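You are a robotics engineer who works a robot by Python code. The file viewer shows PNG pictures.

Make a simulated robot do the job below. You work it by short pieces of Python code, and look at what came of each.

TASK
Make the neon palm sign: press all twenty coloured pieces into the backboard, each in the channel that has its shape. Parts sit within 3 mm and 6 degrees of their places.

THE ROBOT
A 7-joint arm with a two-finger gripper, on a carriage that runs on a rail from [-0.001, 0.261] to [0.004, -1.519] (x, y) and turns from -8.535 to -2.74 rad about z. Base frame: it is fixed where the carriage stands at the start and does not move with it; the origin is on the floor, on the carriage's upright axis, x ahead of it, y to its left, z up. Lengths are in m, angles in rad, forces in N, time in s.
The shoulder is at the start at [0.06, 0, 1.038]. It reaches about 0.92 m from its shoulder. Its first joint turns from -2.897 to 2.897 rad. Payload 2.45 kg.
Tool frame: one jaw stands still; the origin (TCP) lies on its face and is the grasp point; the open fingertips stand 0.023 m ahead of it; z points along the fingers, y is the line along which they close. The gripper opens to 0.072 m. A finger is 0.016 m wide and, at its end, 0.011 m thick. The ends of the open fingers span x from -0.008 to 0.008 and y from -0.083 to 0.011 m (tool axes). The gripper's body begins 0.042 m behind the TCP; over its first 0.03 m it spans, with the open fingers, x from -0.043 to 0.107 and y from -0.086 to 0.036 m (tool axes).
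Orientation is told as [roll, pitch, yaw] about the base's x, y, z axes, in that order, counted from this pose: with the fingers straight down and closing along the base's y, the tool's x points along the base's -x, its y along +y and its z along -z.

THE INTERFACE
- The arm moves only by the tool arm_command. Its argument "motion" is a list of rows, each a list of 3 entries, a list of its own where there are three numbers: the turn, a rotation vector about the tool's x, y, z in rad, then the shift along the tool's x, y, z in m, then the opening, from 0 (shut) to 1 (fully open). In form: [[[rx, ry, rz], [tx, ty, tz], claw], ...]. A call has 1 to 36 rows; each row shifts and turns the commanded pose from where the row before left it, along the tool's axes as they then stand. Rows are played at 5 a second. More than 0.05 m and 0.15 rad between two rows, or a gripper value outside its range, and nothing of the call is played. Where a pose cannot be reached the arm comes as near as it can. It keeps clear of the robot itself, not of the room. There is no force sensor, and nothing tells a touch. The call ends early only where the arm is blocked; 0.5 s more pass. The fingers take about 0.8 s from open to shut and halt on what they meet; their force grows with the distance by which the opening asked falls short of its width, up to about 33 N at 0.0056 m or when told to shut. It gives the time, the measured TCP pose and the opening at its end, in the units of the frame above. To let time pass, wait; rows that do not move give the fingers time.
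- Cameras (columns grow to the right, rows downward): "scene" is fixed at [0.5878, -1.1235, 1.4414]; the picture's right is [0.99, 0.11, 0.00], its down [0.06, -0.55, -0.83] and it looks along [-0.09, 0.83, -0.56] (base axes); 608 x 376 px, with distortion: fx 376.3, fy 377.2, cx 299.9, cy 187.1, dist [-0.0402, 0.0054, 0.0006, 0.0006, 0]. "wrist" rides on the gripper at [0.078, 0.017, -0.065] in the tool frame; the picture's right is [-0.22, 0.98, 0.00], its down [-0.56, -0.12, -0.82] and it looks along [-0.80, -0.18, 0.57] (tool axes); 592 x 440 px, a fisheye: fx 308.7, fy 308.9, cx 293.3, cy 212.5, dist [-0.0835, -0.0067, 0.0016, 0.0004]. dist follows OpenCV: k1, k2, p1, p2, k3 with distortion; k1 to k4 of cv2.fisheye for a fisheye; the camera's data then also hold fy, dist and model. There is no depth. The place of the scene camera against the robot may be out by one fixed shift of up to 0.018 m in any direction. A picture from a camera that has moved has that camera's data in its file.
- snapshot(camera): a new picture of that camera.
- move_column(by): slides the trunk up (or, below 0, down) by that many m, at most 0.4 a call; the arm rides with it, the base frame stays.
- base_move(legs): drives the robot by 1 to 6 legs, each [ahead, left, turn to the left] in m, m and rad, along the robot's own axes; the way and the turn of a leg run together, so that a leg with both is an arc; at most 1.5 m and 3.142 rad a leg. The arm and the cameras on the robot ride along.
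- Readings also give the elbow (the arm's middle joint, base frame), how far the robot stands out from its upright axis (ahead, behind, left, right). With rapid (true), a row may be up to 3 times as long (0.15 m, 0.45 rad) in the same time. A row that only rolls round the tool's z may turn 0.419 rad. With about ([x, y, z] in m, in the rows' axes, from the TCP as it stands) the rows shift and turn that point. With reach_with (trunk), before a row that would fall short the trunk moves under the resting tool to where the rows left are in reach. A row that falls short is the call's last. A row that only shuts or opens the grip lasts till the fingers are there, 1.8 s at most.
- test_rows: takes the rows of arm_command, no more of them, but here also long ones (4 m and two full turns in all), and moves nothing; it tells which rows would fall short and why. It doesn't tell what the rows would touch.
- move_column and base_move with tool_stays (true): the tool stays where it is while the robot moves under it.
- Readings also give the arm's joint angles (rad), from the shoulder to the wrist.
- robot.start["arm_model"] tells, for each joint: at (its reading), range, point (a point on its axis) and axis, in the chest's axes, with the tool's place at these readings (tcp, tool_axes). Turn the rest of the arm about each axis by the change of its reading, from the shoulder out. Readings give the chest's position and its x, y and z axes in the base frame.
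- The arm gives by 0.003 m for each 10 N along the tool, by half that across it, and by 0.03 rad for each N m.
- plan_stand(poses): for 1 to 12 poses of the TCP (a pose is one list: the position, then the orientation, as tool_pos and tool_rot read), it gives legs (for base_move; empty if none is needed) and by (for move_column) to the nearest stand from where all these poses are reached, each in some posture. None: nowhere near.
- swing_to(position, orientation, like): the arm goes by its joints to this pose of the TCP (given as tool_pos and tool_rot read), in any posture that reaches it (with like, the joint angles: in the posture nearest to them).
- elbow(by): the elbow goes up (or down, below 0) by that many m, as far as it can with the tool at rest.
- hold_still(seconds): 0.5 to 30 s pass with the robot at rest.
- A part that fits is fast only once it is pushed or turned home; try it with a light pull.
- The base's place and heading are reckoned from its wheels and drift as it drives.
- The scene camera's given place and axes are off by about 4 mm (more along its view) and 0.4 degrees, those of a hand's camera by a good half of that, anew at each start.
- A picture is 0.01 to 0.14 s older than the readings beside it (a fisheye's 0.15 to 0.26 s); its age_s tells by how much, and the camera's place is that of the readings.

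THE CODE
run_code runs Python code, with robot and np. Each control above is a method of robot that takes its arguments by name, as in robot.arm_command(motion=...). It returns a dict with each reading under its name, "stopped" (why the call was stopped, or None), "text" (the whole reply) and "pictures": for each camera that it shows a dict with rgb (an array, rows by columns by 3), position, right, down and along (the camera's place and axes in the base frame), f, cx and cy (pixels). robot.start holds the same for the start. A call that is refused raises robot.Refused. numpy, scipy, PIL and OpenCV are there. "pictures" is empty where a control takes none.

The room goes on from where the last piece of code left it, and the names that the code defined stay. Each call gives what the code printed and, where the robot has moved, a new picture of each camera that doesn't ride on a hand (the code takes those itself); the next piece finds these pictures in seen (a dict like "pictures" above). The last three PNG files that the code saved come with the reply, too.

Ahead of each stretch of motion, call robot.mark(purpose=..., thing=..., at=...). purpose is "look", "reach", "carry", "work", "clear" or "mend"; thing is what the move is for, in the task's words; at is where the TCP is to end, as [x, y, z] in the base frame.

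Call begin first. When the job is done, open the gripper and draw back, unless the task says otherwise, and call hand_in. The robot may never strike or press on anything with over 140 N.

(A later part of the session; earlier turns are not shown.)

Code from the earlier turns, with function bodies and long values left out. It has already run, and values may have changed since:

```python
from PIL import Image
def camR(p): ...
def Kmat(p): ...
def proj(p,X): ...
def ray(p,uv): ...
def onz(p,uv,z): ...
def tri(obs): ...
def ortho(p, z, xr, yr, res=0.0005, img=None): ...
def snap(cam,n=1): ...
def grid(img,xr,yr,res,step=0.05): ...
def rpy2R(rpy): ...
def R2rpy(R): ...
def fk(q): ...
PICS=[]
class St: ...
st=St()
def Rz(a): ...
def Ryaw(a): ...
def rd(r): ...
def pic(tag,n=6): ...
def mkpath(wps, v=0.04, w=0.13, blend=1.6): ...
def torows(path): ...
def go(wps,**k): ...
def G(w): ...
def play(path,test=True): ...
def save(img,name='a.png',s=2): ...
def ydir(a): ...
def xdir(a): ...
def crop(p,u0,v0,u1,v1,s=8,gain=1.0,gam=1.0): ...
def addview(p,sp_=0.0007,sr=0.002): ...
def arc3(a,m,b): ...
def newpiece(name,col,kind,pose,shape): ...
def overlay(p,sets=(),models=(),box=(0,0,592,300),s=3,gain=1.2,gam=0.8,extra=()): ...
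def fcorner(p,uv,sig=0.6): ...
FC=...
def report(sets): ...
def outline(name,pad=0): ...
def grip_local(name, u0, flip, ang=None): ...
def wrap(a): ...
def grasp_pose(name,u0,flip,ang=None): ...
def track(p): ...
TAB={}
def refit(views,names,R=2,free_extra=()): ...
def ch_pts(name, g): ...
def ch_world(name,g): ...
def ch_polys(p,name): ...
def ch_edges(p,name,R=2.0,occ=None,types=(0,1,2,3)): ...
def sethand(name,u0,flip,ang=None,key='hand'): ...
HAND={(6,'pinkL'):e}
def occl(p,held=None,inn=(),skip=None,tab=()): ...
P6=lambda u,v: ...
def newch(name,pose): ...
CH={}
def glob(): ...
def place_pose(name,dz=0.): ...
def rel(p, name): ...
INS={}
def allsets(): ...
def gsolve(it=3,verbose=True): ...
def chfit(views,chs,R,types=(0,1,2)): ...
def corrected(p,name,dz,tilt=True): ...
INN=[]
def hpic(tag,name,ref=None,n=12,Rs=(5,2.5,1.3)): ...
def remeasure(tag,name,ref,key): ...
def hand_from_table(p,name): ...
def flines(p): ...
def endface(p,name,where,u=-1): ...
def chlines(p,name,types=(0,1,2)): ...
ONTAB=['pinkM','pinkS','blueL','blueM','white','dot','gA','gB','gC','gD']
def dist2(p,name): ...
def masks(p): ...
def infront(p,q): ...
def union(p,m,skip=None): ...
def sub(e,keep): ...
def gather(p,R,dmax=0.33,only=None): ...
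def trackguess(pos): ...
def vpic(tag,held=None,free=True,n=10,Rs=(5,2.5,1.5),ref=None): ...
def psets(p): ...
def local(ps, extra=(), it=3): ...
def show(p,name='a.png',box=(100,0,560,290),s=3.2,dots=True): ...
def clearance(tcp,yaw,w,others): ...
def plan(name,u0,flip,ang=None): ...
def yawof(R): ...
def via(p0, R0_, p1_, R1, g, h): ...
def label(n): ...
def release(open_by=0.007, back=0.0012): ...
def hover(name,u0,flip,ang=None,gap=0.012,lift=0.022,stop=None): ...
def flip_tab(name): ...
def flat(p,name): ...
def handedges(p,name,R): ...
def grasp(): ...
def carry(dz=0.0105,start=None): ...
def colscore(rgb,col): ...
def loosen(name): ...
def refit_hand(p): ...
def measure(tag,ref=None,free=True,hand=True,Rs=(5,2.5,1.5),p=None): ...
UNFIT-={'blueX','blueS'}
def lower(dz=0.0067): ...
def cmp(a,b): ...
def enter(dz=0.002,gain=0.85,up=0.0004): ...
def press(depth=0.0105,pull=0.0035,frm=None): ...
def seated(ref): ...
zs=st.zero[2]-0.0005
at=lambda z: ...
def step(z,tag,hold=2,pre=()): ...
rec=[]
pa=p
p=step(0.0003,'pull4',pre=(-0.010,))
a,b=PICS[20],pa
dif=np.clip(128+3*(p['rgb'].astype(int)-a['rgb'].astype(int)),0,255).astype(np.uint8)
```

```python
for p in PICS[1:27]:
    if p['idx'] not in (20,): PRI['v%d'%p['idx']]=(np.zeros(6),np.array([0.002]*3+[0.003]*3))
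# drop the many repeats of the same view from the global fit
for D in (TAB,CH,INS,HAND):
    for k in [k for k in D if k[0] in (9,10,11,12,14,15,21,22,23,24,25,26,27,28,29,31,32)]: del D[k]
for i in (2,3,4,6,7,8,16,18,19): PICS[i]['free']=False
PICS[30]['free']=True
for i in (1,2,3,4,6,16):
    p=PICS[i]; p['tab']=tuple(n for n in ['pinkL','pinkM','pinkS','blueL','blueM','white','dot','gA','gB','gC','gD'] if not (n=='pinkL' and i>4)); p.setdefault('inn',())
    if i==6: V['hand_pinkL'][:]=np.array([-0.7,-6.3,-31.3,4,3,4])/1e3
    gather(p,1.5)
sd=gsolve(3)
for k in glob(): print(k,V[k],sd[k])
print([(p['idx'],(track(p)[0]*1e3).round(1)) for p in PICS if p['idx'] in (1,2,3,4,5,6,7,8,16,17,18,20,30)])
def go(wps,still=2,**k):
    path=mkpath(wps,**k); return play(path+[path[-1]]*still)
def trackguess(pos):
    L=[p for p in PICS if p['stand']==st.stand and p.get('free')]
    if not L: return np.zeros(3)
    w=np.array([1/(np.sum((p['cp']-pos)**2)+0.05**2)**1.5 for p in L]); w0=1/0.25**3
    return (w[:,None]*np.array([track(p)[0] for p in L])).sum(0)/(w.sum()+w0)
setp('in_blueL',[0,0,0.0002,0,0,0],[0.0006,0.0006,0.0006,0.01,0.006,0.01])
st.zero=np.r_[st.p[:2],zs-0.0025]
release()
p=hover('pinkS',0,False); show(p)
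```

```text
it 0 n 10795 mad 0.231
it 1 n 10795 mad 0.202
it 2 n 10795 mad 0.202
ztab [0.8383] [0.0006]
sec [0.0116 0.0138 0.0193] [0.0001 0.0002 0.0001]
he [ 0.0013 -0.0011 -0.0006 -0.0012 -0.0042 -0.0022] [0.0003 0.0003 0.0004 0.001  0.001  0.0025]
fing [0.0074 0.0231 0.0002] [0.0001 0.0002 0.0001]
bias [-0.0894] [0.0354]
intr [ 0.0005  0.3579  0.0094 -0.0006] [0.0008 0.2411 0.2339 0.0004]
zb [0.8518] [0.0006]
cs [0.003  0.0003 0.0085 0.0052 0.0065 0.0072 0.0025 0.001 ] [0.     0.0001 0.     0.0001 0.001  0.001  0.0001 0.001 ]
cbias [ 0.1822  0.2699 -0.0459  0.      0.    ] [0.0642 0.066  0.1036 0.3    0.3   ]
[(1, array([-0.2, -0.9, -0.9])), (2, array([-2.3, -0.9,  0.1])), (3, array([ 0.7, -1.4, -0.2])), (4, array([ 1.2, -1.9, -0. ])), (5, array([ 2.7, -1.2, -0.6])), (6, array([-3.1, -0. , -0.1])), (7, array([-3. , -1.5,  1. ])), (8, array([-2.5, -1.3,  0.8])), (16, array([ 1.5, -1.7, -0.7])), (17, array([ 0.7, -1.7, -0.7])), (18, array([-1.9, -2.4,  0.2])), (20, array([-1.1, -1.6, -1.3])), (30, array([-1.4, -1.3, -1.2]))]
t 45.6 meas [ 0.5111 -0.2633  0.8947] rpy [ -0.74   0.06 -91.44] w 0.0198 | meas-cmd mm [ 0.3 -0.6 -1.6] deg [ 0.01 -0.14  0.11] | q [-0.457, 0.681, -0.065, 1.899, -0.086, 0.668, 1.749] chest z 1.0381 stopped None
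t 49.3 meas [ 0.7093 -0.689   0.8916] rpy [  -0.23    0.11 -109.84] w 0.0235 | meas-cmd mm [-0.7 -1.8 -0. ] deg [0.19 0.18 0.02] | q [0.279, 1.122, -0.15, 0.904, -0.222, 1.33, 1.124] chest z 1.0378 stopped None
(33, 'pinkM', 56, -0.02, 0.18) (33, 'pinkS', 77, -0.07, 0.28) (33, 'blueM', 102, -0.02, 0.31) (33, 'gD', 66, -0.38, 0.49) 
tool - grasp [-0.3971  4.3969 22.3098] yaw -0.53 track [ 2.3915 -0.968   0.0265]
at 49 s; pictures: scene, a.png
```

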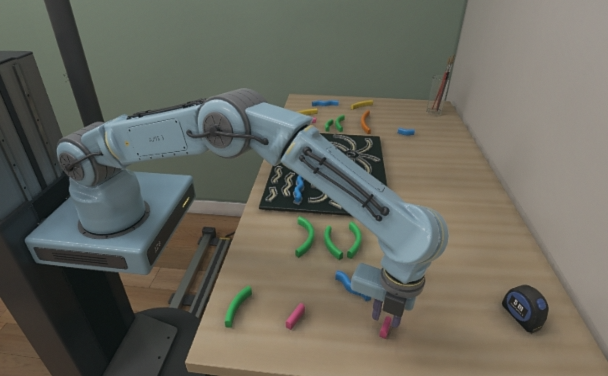

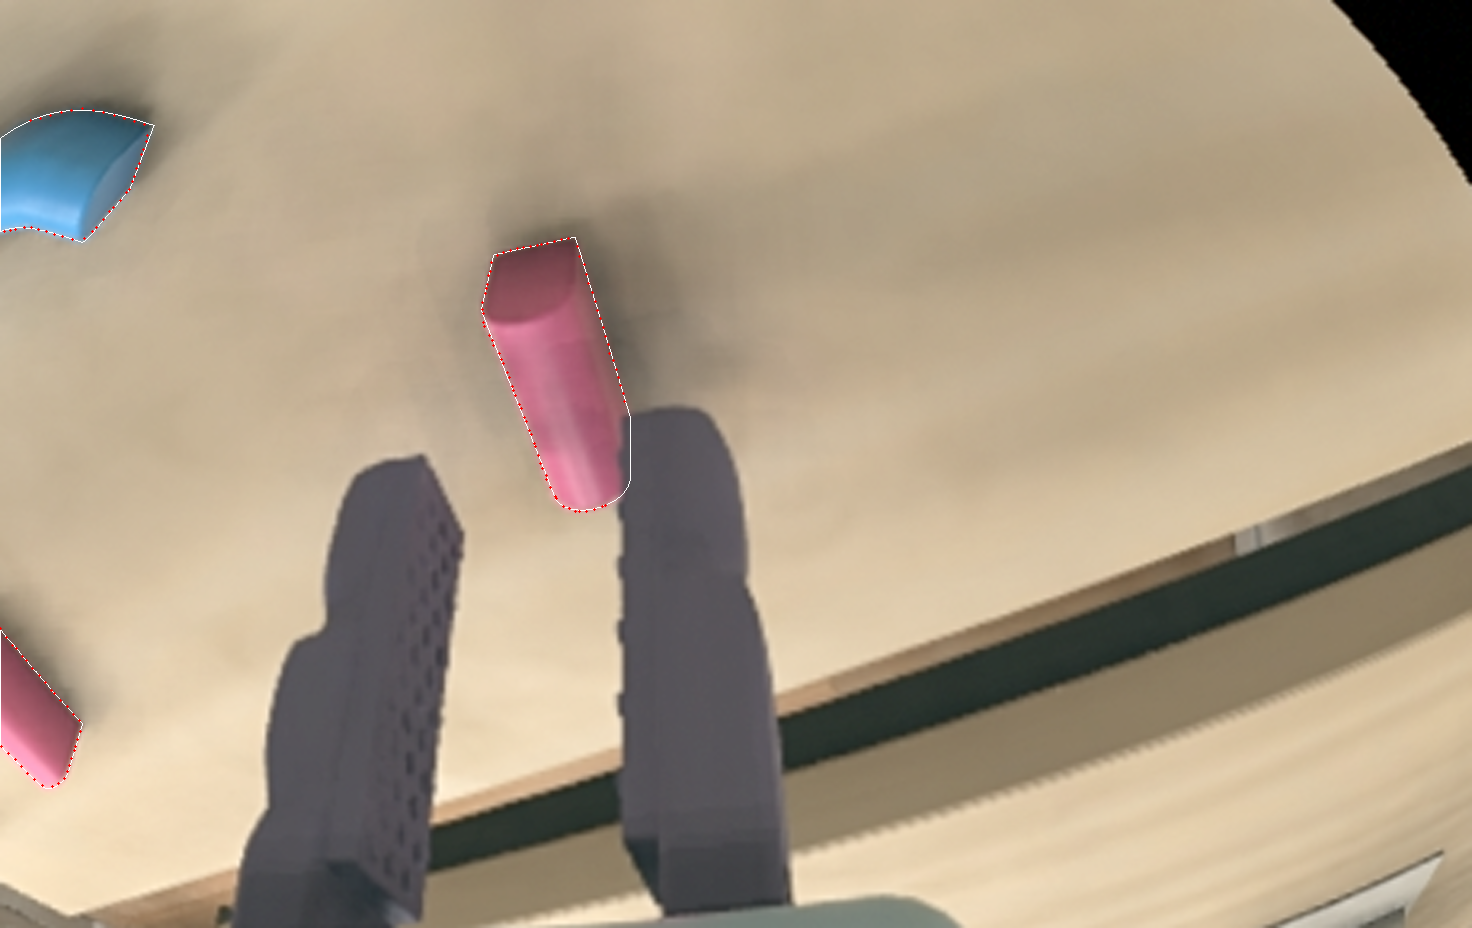

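```python
LINK={}
def link(a,b,s=0.00025):
    s=s+0.008*np.linalg.norm(a['cp']-b['cp'])
    def res():
        (ta,ra),(tb,rb)=track(a),track(b); return np.r_[(tb-ta)/s,(rb-ra)/0.003]
    LINK[b['idx']]=dict(view=b['idx'],name='link',deps=['v%d'%a['idx'],'v%d'%b['idx']],sig=1.,res=res)
def allsets(): return [s for d in (TAB,CH,HAND,INS,LINK) for s in d.values() if s]+FC
def grasp():
    c=st.cur; name=c['name']; p=c['ph']; gp,ga,gw=grasp_pose(name,c['u0'],c['flip'],c['ang']); dp,dr=track(p)
    t=gp-dp; Rg=rv(-dr)@Ryaw(ga); y=ydir(ga)
    path=mkpath([(t+0.002*y+[0,0,0.013],Rg,None,0.015),(t+0.002*y,Rg,None,0.012)],blend=1.0)
    path+=[(t+0.0007*y,Rg,G(gw+0.004)),(t+0.0007*y,Rg,0.),(t+0.0007*y,Rg,0.)]
    play(path); ONTAB.remove(name); sethand(name,c['u0'],c['flip'],c['ang'])
    V['hand_'+name][1]-=0.0005; PRI['hand_'+name]=(V['hand_'+name].copy(),np.array([0.002,0.0006,0.002,0.02,0.02,0.04 if KIND[name]!='dot' else 1e-9]))
    q=vpic('gripped_'+name,name,free=False,ref=p,guess=True); c['pg']=q; HAND[(q['idx'],'flat')]=flat(q,name); link(p,q)
    for R in (7,3,1.5):
        HAND[(q['idx'],name)]=handedges(q,name,R); sd=solve(psets(q)+[LINK[q['idx']]],['hand_'+name,'v%d'%q['idx']],3)
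    sd=local([p,q]); HAND[(q['idx'],name)]=handedges(q,name,1.5); sd=local([p,q],it=2)
    report(psets(q)+[LINK[q['idx']]]); print('hand',V['hand_'+name]*1e3,'sd',sd['hand_'+name]*1e3,'planned',PRI['hand_'+name][0]*1e3); c['h0']=V['hand_'+name].copy()
    return q
def vpic(tag,held=None,free=True,n=10,Rs=(5,2.5,1.5),ref=None,guess=False):
    p=pic(tag,n); addview(p,0.0012); k='v%d'%p['idx']
    p.update(held=held,inn=tuple(x for x in INN if x!=held),tab=tuple(x for x in ONTAB if x!=held))
    if ref is not None and (free or guess):
        dp,dr=track(ref)
        for _ in range(2): a,b=track(p); V[k][:3]+=dp-a; V[k][3:]+=dr-b
    elif ref is not None: V[k][:]=V['v%d'%ref['idx']]
    else: V[k][:3]=0.7*((st.p+trackguess(st.p))-toolpose(p)[1])
    for R in Rs:
        ss=gather(p,R); ss=[e for e in ss if e['name'] not in UNFIT]
        if ss: solve(ss,[k],3)
    p['free']=free; return p
def loosen(name):
    for k in [k for k,x in HAND.items() if x is None or 'hand_'+name in x['deps']]: del HAND[k]
    PRI['hand_'+name]=(st.cur['h0'].copy(),np.array([0.0004,0.0004,0.00012,0.005,0.003,0.02 if KIND[name]!='dot' else 1e-9]))
def lower(dz=0.0065):
    name=st.cur['name']; p=st.cur['pl']; t,R=corrected(p,name,dz)
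    play([((t+np.array([0,0,0.4*(st.p[2]-t[2])])),R,0.)]+[(t,R,0.)]*3)
    return measure('low',ref=p,Rs=(3,1.5))
q=grasp(); show(q,'b.png',box=(180,40,400,260),s=4)
p=carry(0.0095); show(p)
```

```text
t 51.1 meas [ 0.707  -0.6875  0.8692] rpy [   0.52   -0.06 -109.43] w 0.0108 | meas-cmd mm [ 0.7 -1.1 -0.1] deg [-0.01 -0.19 -0.11] | q [0.276, 1.133, -0.145, 0.955, -0.194, 1.239, 1.147] chest z 1.0377 stopped None
(34, 'pinkM', 57, -0.06, 0.21) (34, 'blueM', 91, 0.03, 0.27) (34, 'gD', 66, -0.36, 0.48) (34, 'flat', 4, 0.01, 0.02) (34, 'pinkS', 38, -0.16, 0.38) (34, 'link', 6, -0.47, 1.17) 
hand [  0.3629  -6.5574 -30.1907  -4.2134  -0.0211   6.7033] sd [0.1621 0.1243 0.2019 4.3116 3.4345 6.1428] planned [  0.      -6.2795 -31.       0.       0.       0.    ]
t 55.1 meas [ 0.6029 -0.3236  0.8938] rpy [  0.17   0.   -34.15] w 0.0108 | meas-cmd mm [-2.5 -2.4  1.1] deg [-0.06  0.04 -0.03] | q [-0.14, 0.801, 0.164, 1.634, -0.393, 0.836, 0.754] chest z 1.037 stopped None
in-hand change [-0.2  0.   0.   1.9 -0.3  8. ]
(35, 'pinkS', 20, 0.03, 0.11) (35, 'pinkS', 38, -0.18, 0.47) 
piece in channel mm [-1.51 -0.93 10.75] deg [0.12 0.   0.43] track [-2.8 -1.4  0.1] hand [  0.2  -6.5 -30.2  -2.4  -0.3  14.9] n 1015
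at 55 s; pictures: scene, b.png, a.png
```

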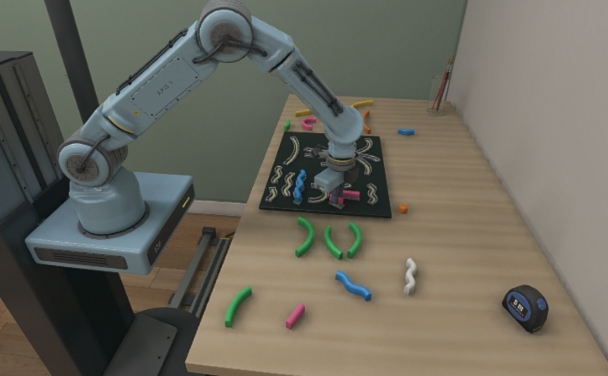

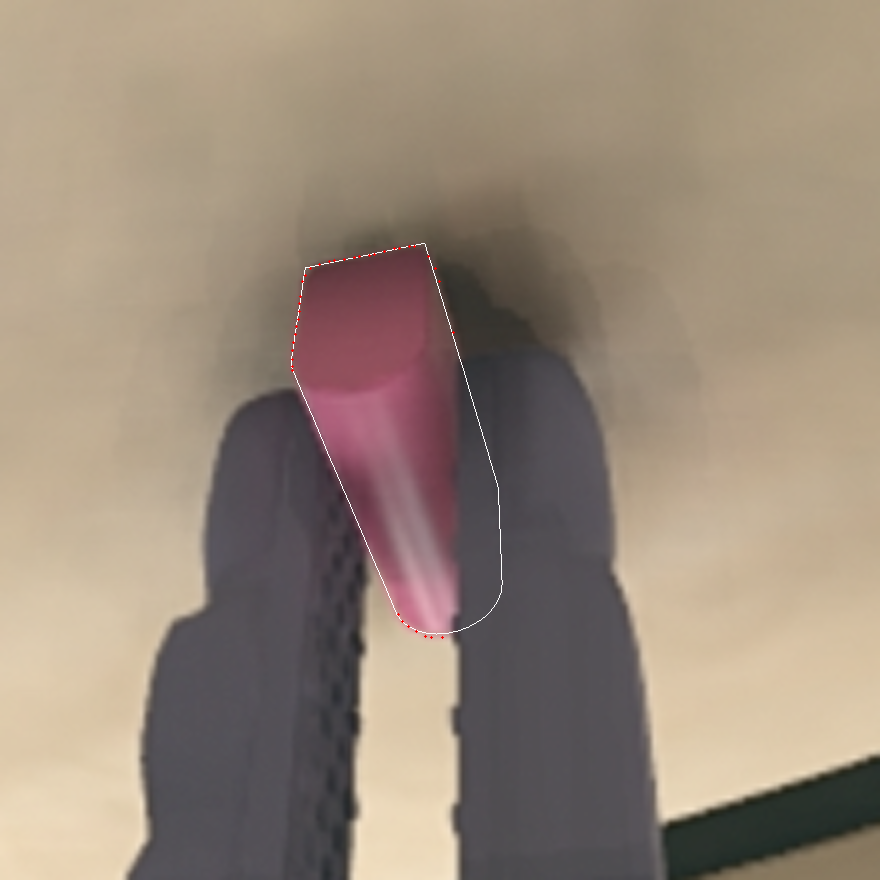

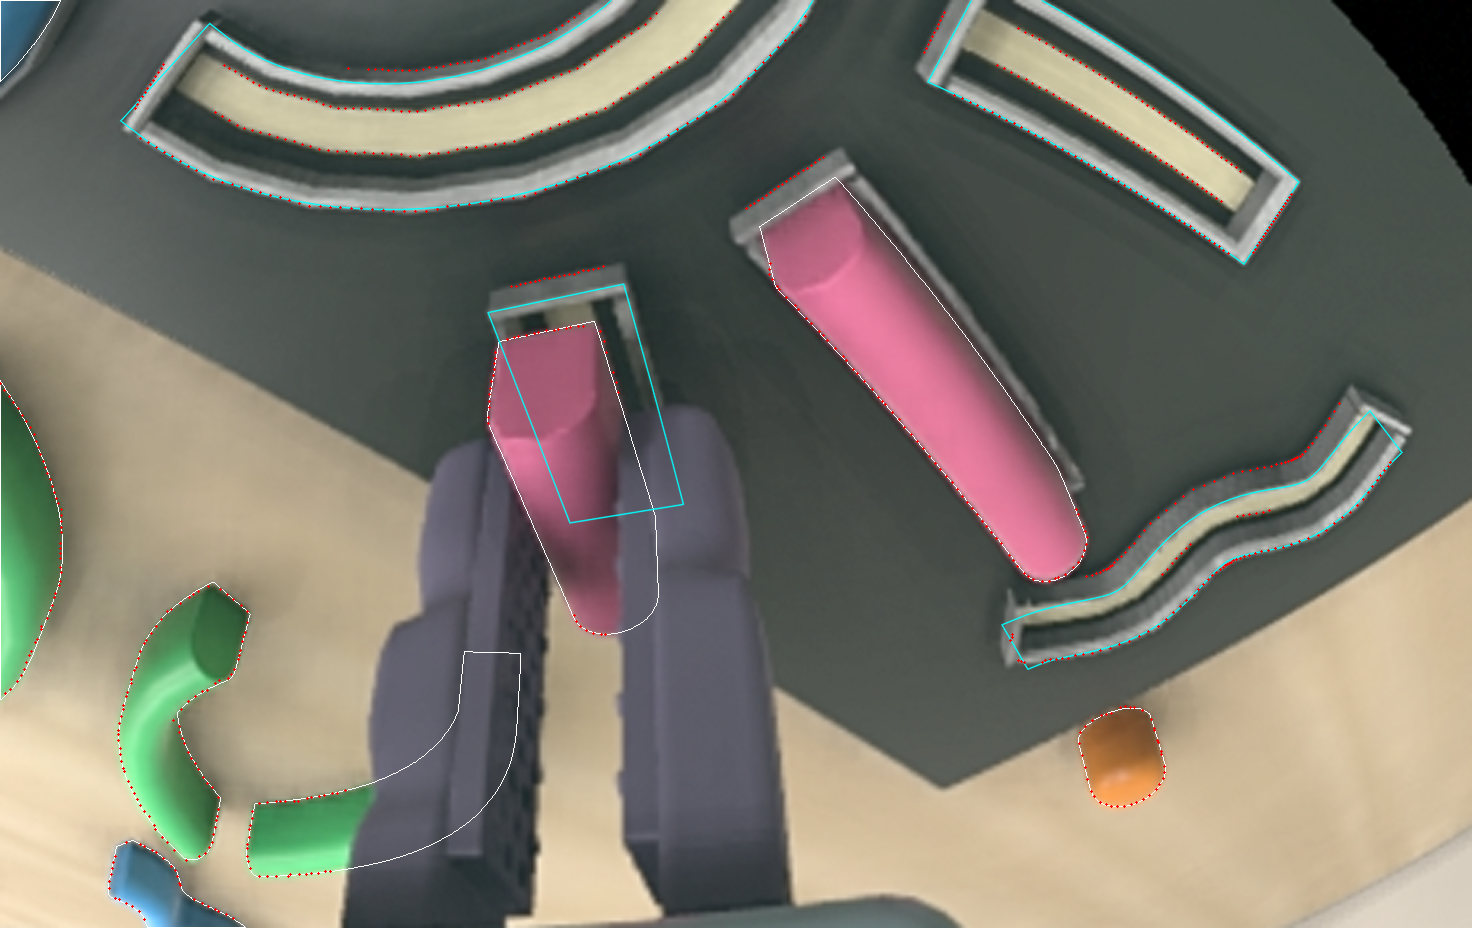

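```python
PRI['in_pinkL']=(np.zeros(6),np.array([0.001,0.001,0.003,0.02,0.02,0.02])); sd=solve(allsets(),['in_pinkL'],3); print('pinkL in channel',V['in_pinkL']*1e3,sd['in_pinkL']*1e3)
def insert(dz=-0.002,tag='in'):
    name=st.cur['name']; p=st.cur['pl']; t,R=corrected(p,name,0.); st.seat=t.copy(); st.Rs=R
    robot.mark(purpose='work',thing=label(name),at=place_pose(name,0.)[0].round(4).tolist())
    z0=st.p[2]-t[2]; zz=[max(0.0075,z0-0.002),0.0062,0.0035]+([dz] if dz>-0.003 else [-0.002,dz])
    play([(t+[0,0,z],R,0.) for z in zz+[dz,dz]])
    return measure(tag,ref=p,free=False,hand=False,Rs=(3,1.5))
def zmove(zz,tag):
    play([(st.seat+[0,0,z],st.Rs,0.) for z in list(zz)+[zz[-1]]*2])
    return measure(tag,ref=st.cur['pl'],free=False,hand=False,Rs=(3,1.5))
p=insert(-0.002); show(p,box=(180,40,460,260),s=4)
```

```text
pinkL in channel [-0.0317 -0.0161  1.2943  4.1687 -4.2035  6.7515] [ 0.0987  0.2268  0.0601 16.7344  2.3349  1.8972]
t 56.4 meas [ 0.6052 -0.3239  0.8829] rpy [  0.29  -0.06 -34.21] w 0.0108 | meas-cmd mm [-2.  -2.7  3. ] deg [ 0.11 -0.14  0.34] | q [-0.145, 0.822, 0.159, 1.627, -0.391, 0.819, 0.763] chest z 1.0366 stopped None
(36, 'pinkS', 21, 0.05, 0.15) 
piece in channel mm [-0.11  0.04  0.53] deg [ 0.14 -0.15  0.39] track [-3.  -1.3  2.6] hand [  0.2  -6.5 -30.2  -2.4  -0.3  14.9] n 955
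at 56 s; pictures: scene, a.png
```

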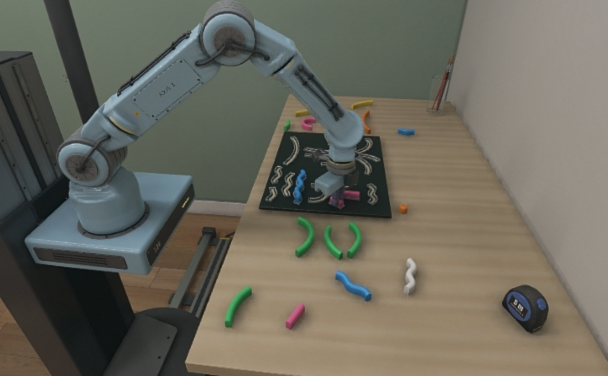

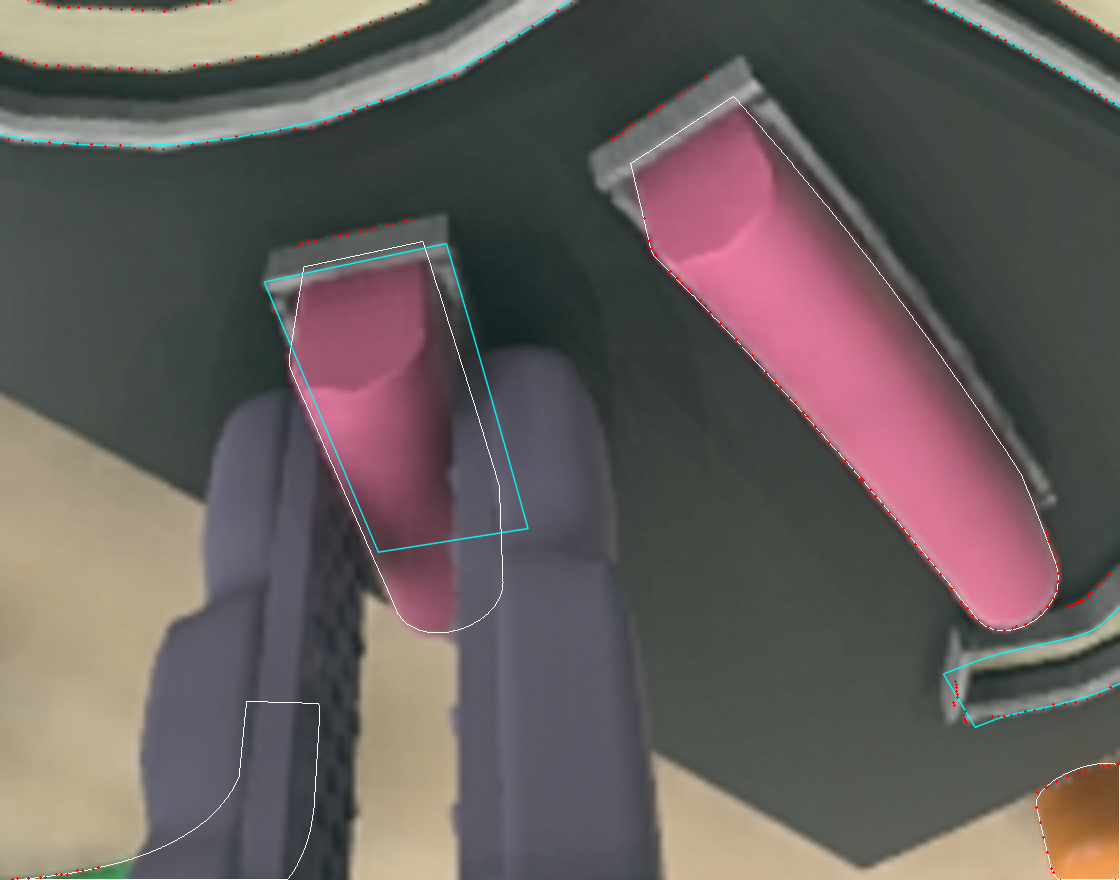

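```python
p=zmove([-0.006,-0.009],'press')
p=zmove([-0.002,0.0025],'pull')
```

```text
t 57.3 meas [ 0.6052 -0.3238  0.8829] rpy [  0.17  -0.06 -34.21] w 0.0108 | meas-cmd mm [-2.  -2.6 10. ] deg [ 0.01 -0.08  0.34] | q [-0.147, 0.826, 0.157, 1.623, -0.393, 0.822, 0.763] chest z 1.0374 stopped None
(37, 'pinkS', 21, 0.06, 0.14) 
piece in channel mm [-0.1   0.02  0.5 ] deg [ 0.01 -0.11  0.36] track [-2.9 -1.3  9.6] hand [  0.2  -6.5 -30.2  -2.4  -0.3  14.9] n 955
t 58.2 meas [ 0.6052 -0.3239  0.8829] rpy [  0.17   0.06 -34.21] w 0.0108 | meas-cmd mm [-2.  -2.7 -1.5] deg [0.08 0.02 0.34] | q [-0.147, 0.82, 0.157, 1.628, -0.389, 0.82, 0.761] chest z 1.0376 stopped None
(38, 'pinkS', 21, 0.03, 0.14) 
piece in channel mm [-0.11 -0.    0.52] deg [ 0.01 -0.05  0.38] track [-2.9 -1.3 -1.9] hand [  0.2  -6.5 -30.2  -2.4  -0.3  14.9] n 948
at 58 s; pictures: scene
```

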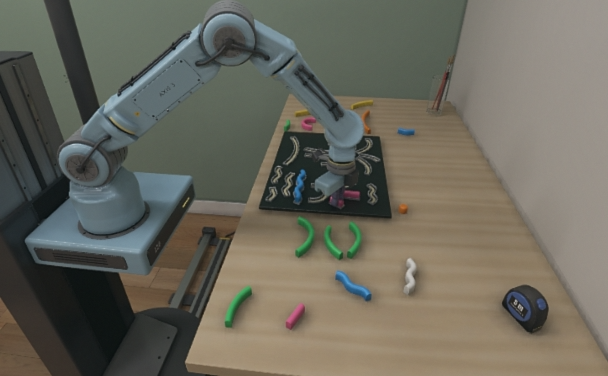

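```python
def setin(p,name):
    a,b=rel(p,name); setp('in_'+name,np.r_[a/1e3,np.radians(b)],[0.001,0.001,0.003,0.02,0.02,0.02 if KIND[name]!='dot' else 1e-9],mean=np.zeros(6))
    st.zero=st.seat+[0,0,a[2]/1e3]
def drop(ps):
    for D in (TAB,CH,INS,HAND):
        for k in [k for k in D if k[0] in ps]: del D[k]
PRI['in_blueL']=(np.zeros(6),np.array([0.001,0.001,0.003,0.02,0.02,0.02]))
setin(p,'pinkS'); drop((36,37))
release()
plan('blueM',0,True)
p=hover('blueM',0,True); show(p)
```

```text
t 59.6 meas [ 0.607  -0.3206  0.8972] rpy [  0.17   0.06 -34.21] w 0.0187 | meas-cmd mm [-0.9 -0.4  0.8] deg [0.08 0.02 0.34] | q [-0.148, 0.799, 0.157, 1.616, -0.393, 0.859, 0.745] chest z 1.0378 stopped None
blueM grasp [ 0.6436 -0.5919  0.8693] -39 w 13.5 [(9, None), (9, None)] | place [ 0.4218 -0.2039  0.8828] 91 [(9, None), (9, None)]
t 62.4 meas [ 0.6444 -0.5901  0.8899] rpy [  0.34  -0.06 -38.27] w 0.025 | meas-cmd mm [ 1.  -0.7 -1.5] deg [ 0.23 -0.26  0.29] | q [0.309, 0.881, 0.152, 1.456, -0.405, 0.949, 0.302] chest z 1.038 stopped None
(39, 'pinkM', 62, 0.06, 0.38) (39, 'blueM', 87, -0.14, 0.61) (39, 'white', 73, -0.21, 0.55) 
tool - grasp [-1.7181  1.7783 20.9705] yaw 0.28 track [ 0.0389 -0.0572 -1.1043]
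at 62 s; pictures: scene, a.png
```

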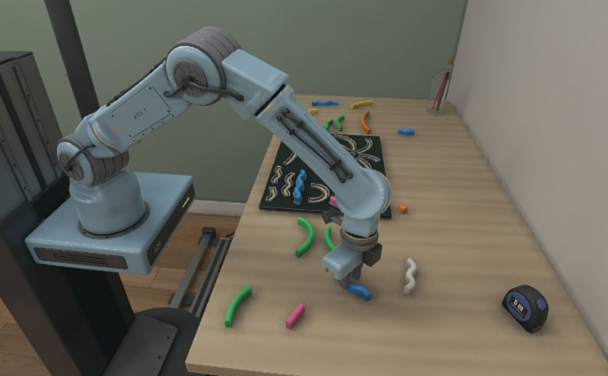

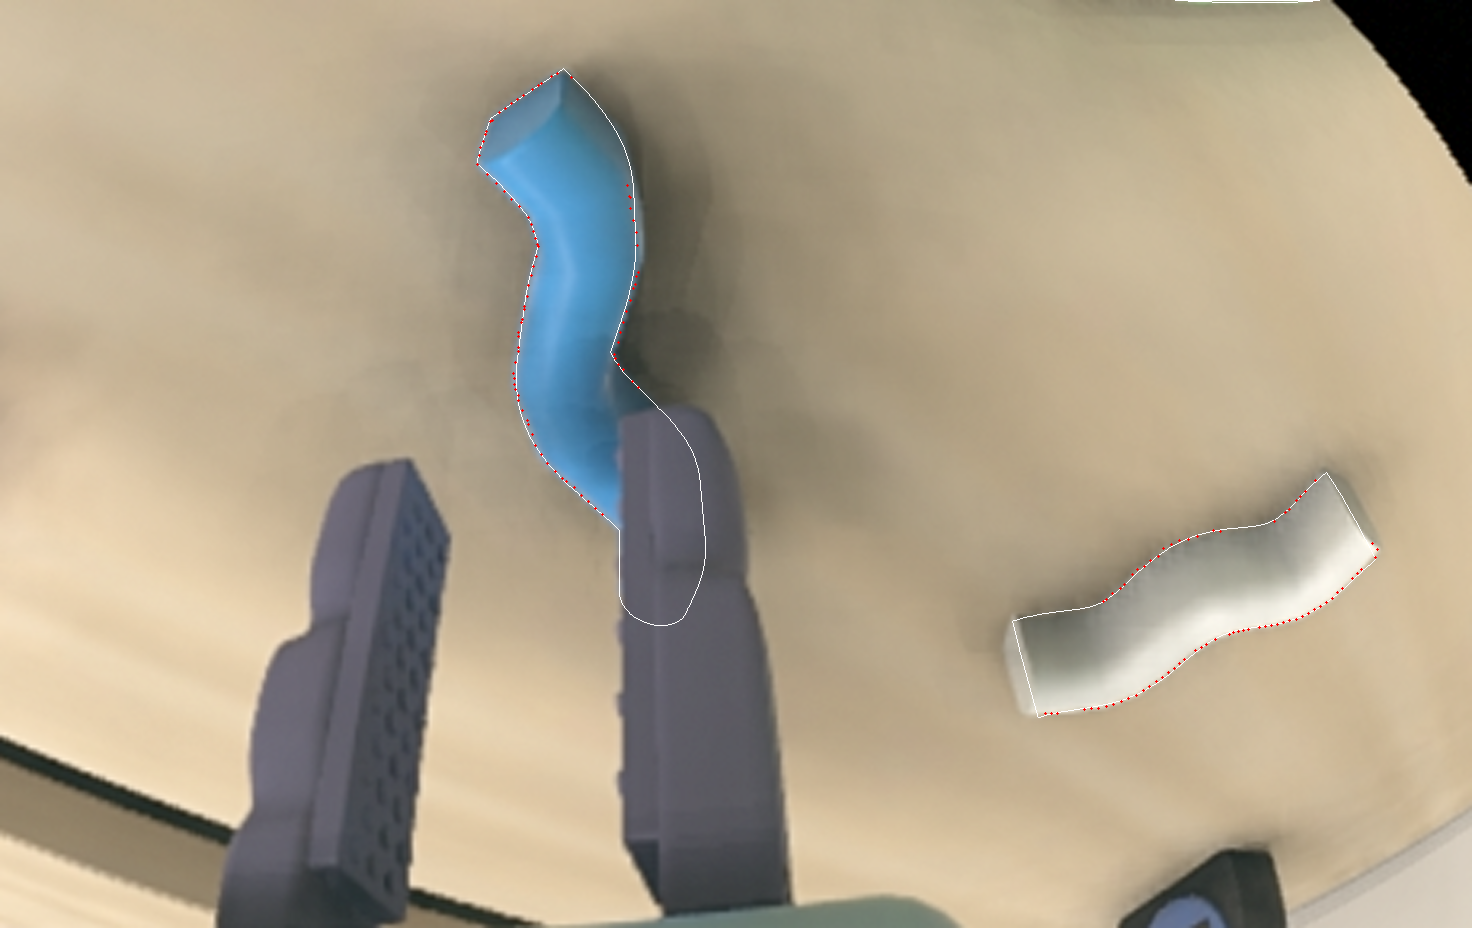

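```python
NSEG={}
_cline0=cline
def cline(name,u):
    if name not in NSEG: return _cline0(name,u)
    q=V['sh_'+name]; N=NSEG[name]; uv=np.linspace(-1,1,N+1); x=uv*q[0]/2; y=q[1]*np.sin(2*np.pi*x/q[2]+q[3])
    th=np.arctan2(np.diff(y),np.diff(x)); tv=np.r_[th[0]+q[4],(th[1:]+th[:-1])/2,th[-1]+q[5]]; k=1/np.cos(np.r_[0,np.diff(th)/2,0])
    I=lambda a: np.interp(u,uv,a)
    return np.c_[I(x),I(y)],np.c_[I(k*np.cos(tv)),I(k*np.sin(tv))]
def regather(name,R):
    out=[]
    for D,wh in ((TAB,'tab'),(CH,'ch'),(INS,'in')):
        for k in [k for k in D if k[1]==name]:
            p=PICS[k[0]]; p.setdefault('gm',gripmask(p)); m=masks(p)
            if wh=='tab': e=piece_edges(p,name,'tab',R,union(p,m,name))
            elif wh=='ch': e=ch_edges(p,name,R,union(p,m),(2,) if name in p.get('inn',()) else (0,1,2))
            else: e=sub(piece_edges(p,name,'in',R,union(p,m,name)),lambda e:(np.abs(e['g'][:,1])<1.35)&(np.abs(e['g'][:,2])==1))
            if e: e['wt']=D[k].get('wt',0.4); D[k]=e; out.append(e)
    return out
def refit_obj(name,Rs=(2.5,1.5)):
    for R in Rs:
        ss=regather(name,R); keys=[k for k in ('sh_'+name,'ch_'+name,'tab_'+name,'in_'+name) if any(k in e['deps'] for e in ss)]; solve(ss,keys,3)
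    r=np.concatenate([e['res']() for e in ss]); return len(r),np.round(np.median(np.abs(r))*1.48,3),np.round(np.sqrt(np.mean(np.minimum(r**2,1))),3)
for n,Ns in (('blueL',(14,15,16)),('blueM',(8,9,10)),('blueX',(11,12,13)),('blueS',(5,6,7)),('white',(8,9,10,11,12))):
    keep={k:V[k].copy() for k in ('sh_'+n,'ch_'+n,'tab_'+n)}; print(n,'smooth',refit_obj(n,(1.5,)),V['sh_'+n]); best=None
    for N in Ns:
        for k in keep: V[k][:]=keep[k]
        NSEG[n]=N; V['sh_'+n][1]*=1.1; V['sh_'+n][4:]=0
        PRI['sh_'+n]=(V['sh_'+n].copy(),np.array([0.004,0.001,0.002,0.2,0.02,0.02]))
        r=refit_obj(n,(3,2,1.5) if n=='white' else (2,1.5)); print('  ',N,r,V['sh_'+n])
        if best is None or r[2]<best[0]: best=(r[2],N,{k:V[k].copy() for k in keep})
    NSEG[n]=best[1]
    for k in keep: V[k][:]=best[2][k]
    regather(n,1.5)
print(NSEG); show(p)
```

```text
blueL smooth (1115, np.float64(0.216), np.float64(0.298)) [ 0.1403  0.0045  0.056   1.5444 -0.0228  0.0208]
   14 (1113, np.float64(0.282), np.float64(0.368)) [ 0.1403  0.0049  0.0559  1.5417  0.0015 -0.0134]
   15 (1113, np.float64(0.176), np.float64(0.238)) [ 0.1403  0.0049  0.056   1.5501 -0.0003 -0.0077]
   16 (1110, np.float64(0.253), np.float64(0.342)) [ 0.1402  0.0048  0.056   1.5466 -0.0045 -0.0078]
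blueM smooth (1043, np.float64(0.205), np.float64(0.272)) [ 0.0841  0.0045  0.0562  1.5536  0.0076 -0.0353]
   8 (1018, np.float64(0.313), np.float64(0.355)) [ 0.0842  0.0051  0.0563  1.558  -0.0268  0.0153]
   9 (1029, np.float64(0.132), np.float64(0.214)) [ 0.084   0.005   0.0562  1.557  -0.0156  0.0068]
   10 (1019, np.float64(0.262), np.float64(0.322)) [ 0.084   0.0049  0.0562  1.5558 -0.0107  0.0018]
blueX smooth (1046, np.float64(0.295), np.float64(0.323)) [ 0.111   0.0045  0.0559  1.6326 -0.2125  0.2623]
   11 (1038, np.float64(0.479), np.float64(0.48)) [ 0.1107  0.005   0.0558  1.6368  0.0413 -0.0064]
   12 (1043, np.float64(0.202), np.float64(0.234)) [0.1107 0.005  0.0558 1.6247 0.025  0.001 ]
   13 (1050, np.float64(0.33), np.float64(0.389)) [0.1107 0.0049 0.0559 1.6347 0.0179 0.0118]
blueS smooth (233, np.float64(0.243), np.float64(0.236)) [ 0.0566  0.0045  0.0555  1.5802  0.1945 -0.2055]
   5 (245, np.float64(0.266), np.float64(0.298)) [ 0.057   0.0053  0.0555  1.5547 -0.      0.0073]
   6 (247, np.float64(0.198), np.float64(0.211)) [0.0568 0.005  0.0557 1.5808 0.     0.0052]
   7 (233, np.float64(0.209), np.float64(0.243)) [0.0548 0.0048 0.0549 1.6664 0.     0.0013]
white smooth (672, np.float64(0.264), np.float64(0.384)) [ 0.0826  0.0038  0.0442 -1.4258  0.0352 -0.0906]
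   8 (743, np.float64(0.288), np.float64(0.382)) [ 0.0831  0.0049  0.0442 -1.4407  0.0118 -0.0549]
   9 (754, np.float64(0.324), np.float64(0.4)) [ 0.0835  0.0047  0.0444 -1.4311  0.0204 -0.0703]
   10 (762, np.float64(0.356), np.float64(0.411)) [ 0.0837  0.0045  0.0444 -1.4382  0.0282 -0.0744]
   11 (736, np.float64(0.308), np.float64(0.398)) [ 0.0841  0.0044  0.0443 -1.4026  0.0356 -0.0404]
   12 (739, np.float64(0.309), np.float64(0.385)) [ 0.0841  0.0043  0.0444 -1.4003  0.0407 -0.044 ]
{'blueL': 15, 'blueM': 9, 'blueX': 12, 'blueS': 6, 'white': 8}
at 62 s; pictures: a.png
```

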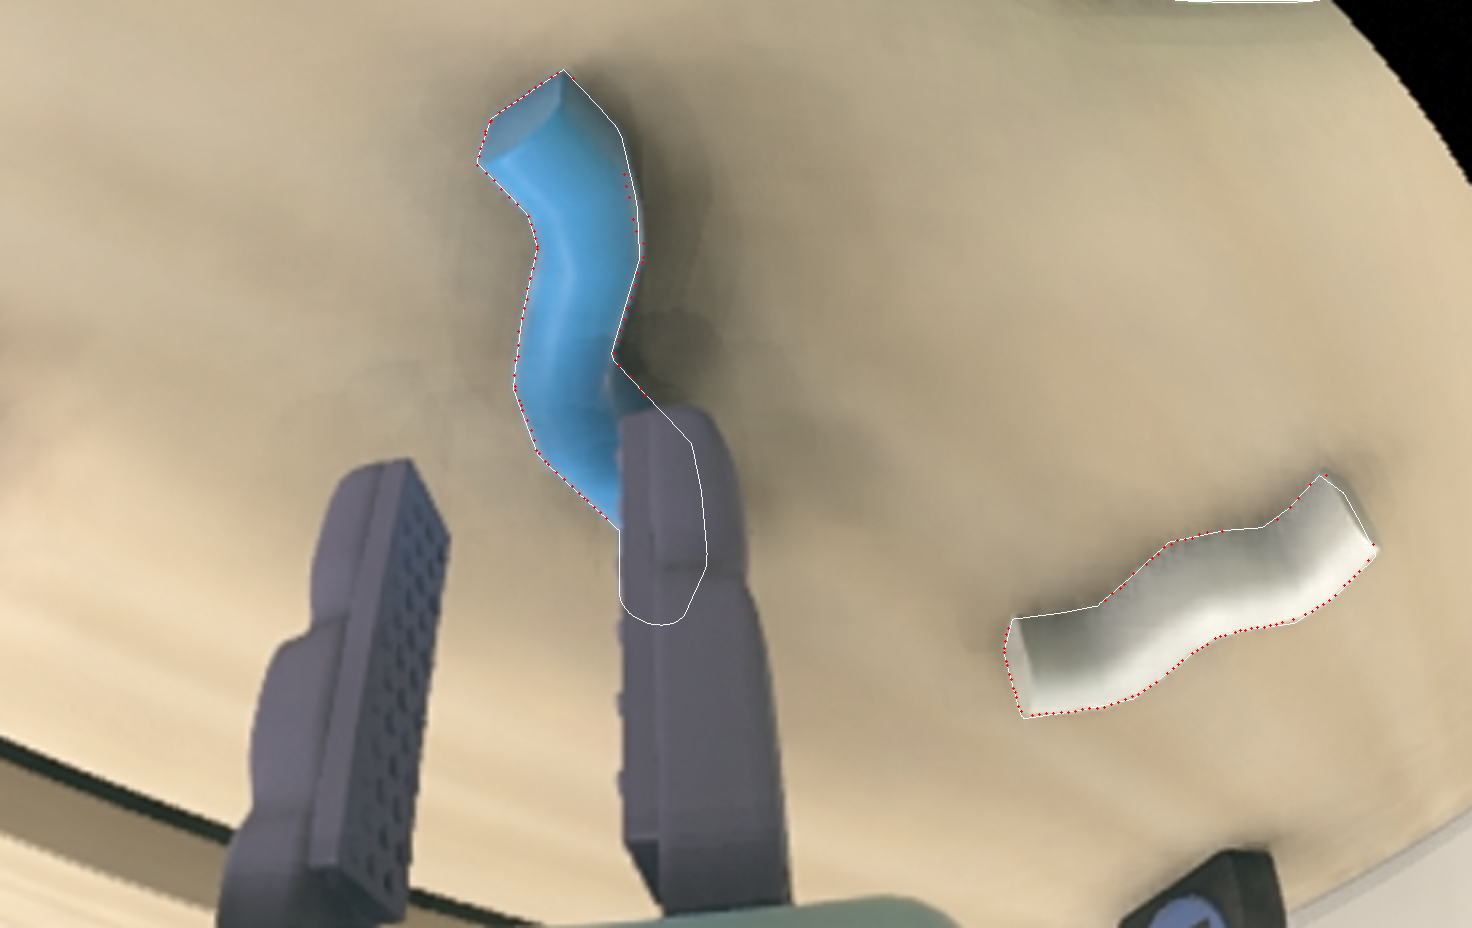

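```python
for n,l in (('blueL',0.14),('blueX',0.112),('blueM',0.084),('blueS',0.056)):
    PRI['sh_'+n]=(np.array([l*1.002,0.005,0.0561,np.pi/2,0,0]),np.array([0.0002,0.0001,0.0001,0.01,0.01,0.01])); print(n,refit_obj(n,(2.5,1.5,1.5)),V['sh_'+n])
local([p]); gather(p,1.5); local([p])
q=grasp(); show(q,'b.png',box=(180,0,400,260),s=4)
p=carry(0.0095); show(p)
```

```text
blueL (1111, np.float64(0.175), np.float64(0.236)) [ 0.1403  0.0049  0.056   1.5563 -0.0001 -0.0025]
blueX (1045, np.float64(0.213), np.float64(0.259)) [ 0.111   0.005   0.0559  1.6094  0.005  -0.0006]
blueM (1028, np.float64(0.135), np.float64(0.213)) [ 0.084   0.005   0.0561  1.5609 -0.0073  0.004 ]
blueS (248, np.float64(0.206), np.float64(0.218)) [0.0562 0.005  0.0561 1.5733 0.     0.0014]
t 64.0 meas [ 0.6444 -0.5925  0.8709] rpy [ -0.06  -0.23 -38.79] w 0.0132 | meas-cmd mm [ 0.4 -1.5  0.2] deg [ 0.07 -0.21  0.34] | q [0.302, 0.915, 0.138, 1.459, -0.4, 0.904, 0.328] chest z 1.038 stopped None
(40, 'pinkM', 65, 0.04, 0.38) (40, 'white', 90, -0.13, 0.42) (40, 'flat', 4, 0.0, 0.02) (40, 'blueM', 56, -0.07, 0.5) (40, 'link', 6, 0.04, 0.49) 
hand [   0.4471   -4.3608  -31.3424    4.6862    0.104  3117.6898] sd [0.1103 0.094  0.1389 3.1361 6.2281 2.8029] planned [   0.0152   -3.7603  -31.        0.        0.     3138.0654]
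t 69.3 meas [ 0.4214 -0.2034  0.8951] rpy [-0.11 -0.57 91.67] w 0.0132 | meas-cmd mm [-0.6 -0.2  1.4] deg [ 0.4  -0.1  -0.03] | q [-0.148, 0.695, 0.621, 2.082, -0.901, 0.677, -0.497] chest z 1.0383 stopped None
in-hand change [-0.1  0.   0.1  0.7 -1.2 -4.8]
(41, 'blueM', 38, -0.16, 0.29) (41, 'blueM', 54, -0.24, 0.57) 
piece in channel mm [ 1.75 -0.02 11.56] deg [-0.02  0.31 -0.25] track [-1.3 -3.2  0.9] hand [   0.3   -4.3  -31.3    5.7   -1.1 3112.9] n 1200
at 69 s; pictures: scene, b.png, a.png
```

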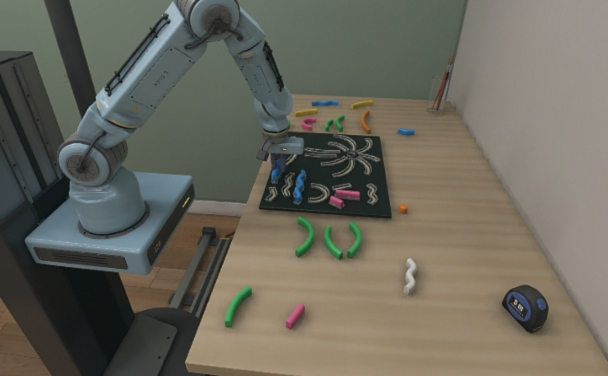

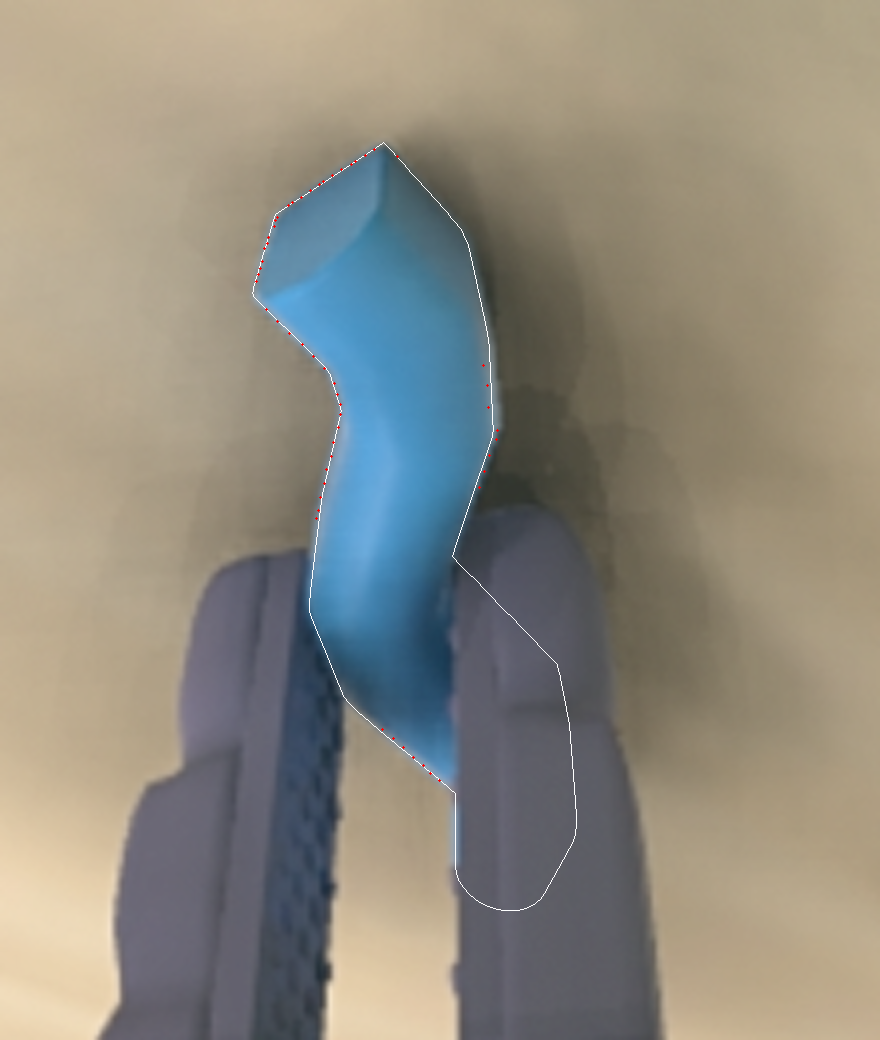

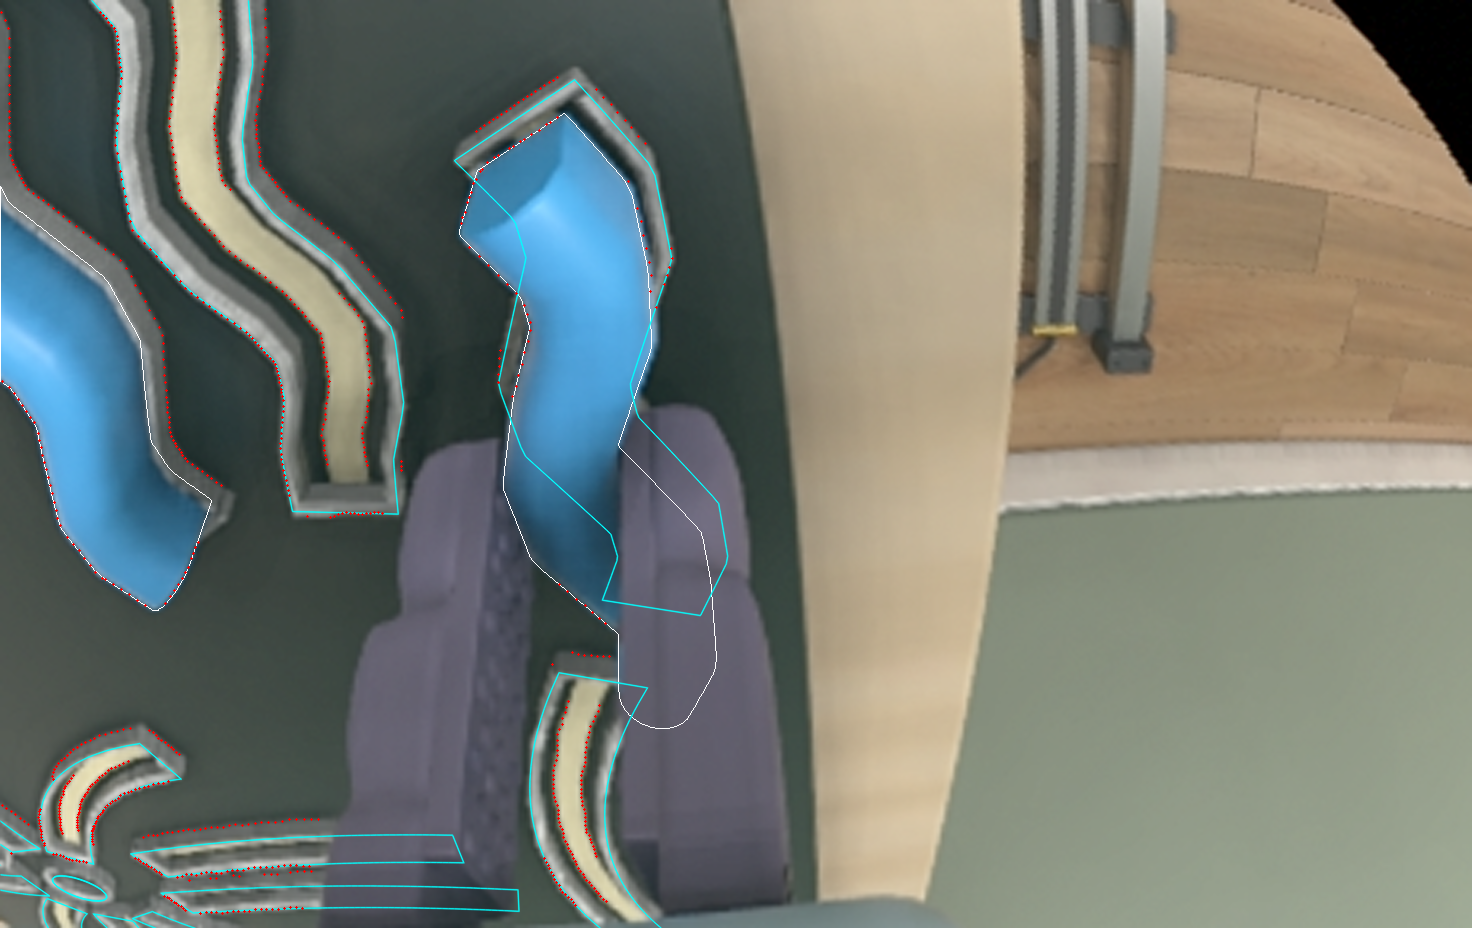

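```python
print('blueL in',V['in_blueL']*1e3)
p=insert(-0.0025); z=rel(p,'blueM')[0][2]/1e3; show(p,box=(180,0,460,260),s=4)
if z<0.002: p=zmove([z+0.0015],'pull')
```

```text
blueL in [ 0.027   0.7683  0.7087  4.0057 -1.1645 -1.2339]
t 70.6 meas [ 0.4211 -0.2021  0.8836] rpy [-0.23 -0.11 91.9 ] w 0.0132 | meas-cmd mm [-0.9 -0.8  3.9] deg [ 0.26 -0.21 -0.05] | q [-0.162, 0.723, 0.613, 2.08, -0.949, 0.667, -0.447] chest z 1.0388 stopped None
(42, 'blueM', 43, -0.15, 0.28) 
piece in channel mm [0.64 0.15 0.51] deg [ 0.26 -0.25 -0.18] track [-1.3 -3.7  3.9] hand [   0.3   -4.3  -31.3    5.7   -1.1 3112.9] n 1096
t 71.3 meas [ 0.4226 -0.2013  0.8848] rpy [-0.23 -0.23 91.9 ] w 0.0132 | meas-cmd mm [0.6 0.  0.6] deg [ 0.38 -0.21 -0.05] | q [-0.161, 0.721, 0.614, 2.08, -0.946, 0.667, -0.45] chest z 1.0385 stopped None
(43, 'blueM', 44, -0.16, 0.27) 
piece in channel mm [0.1  0.26 0.78] deg [ 0.23 -0.16 -0.13] track [-1.2 -3.2 -0.4] hand [   0.3   -4.3  -31.3    5.7   -1.1 3112.9] n 1091
at 71 s; pictures: scene, a.png
```

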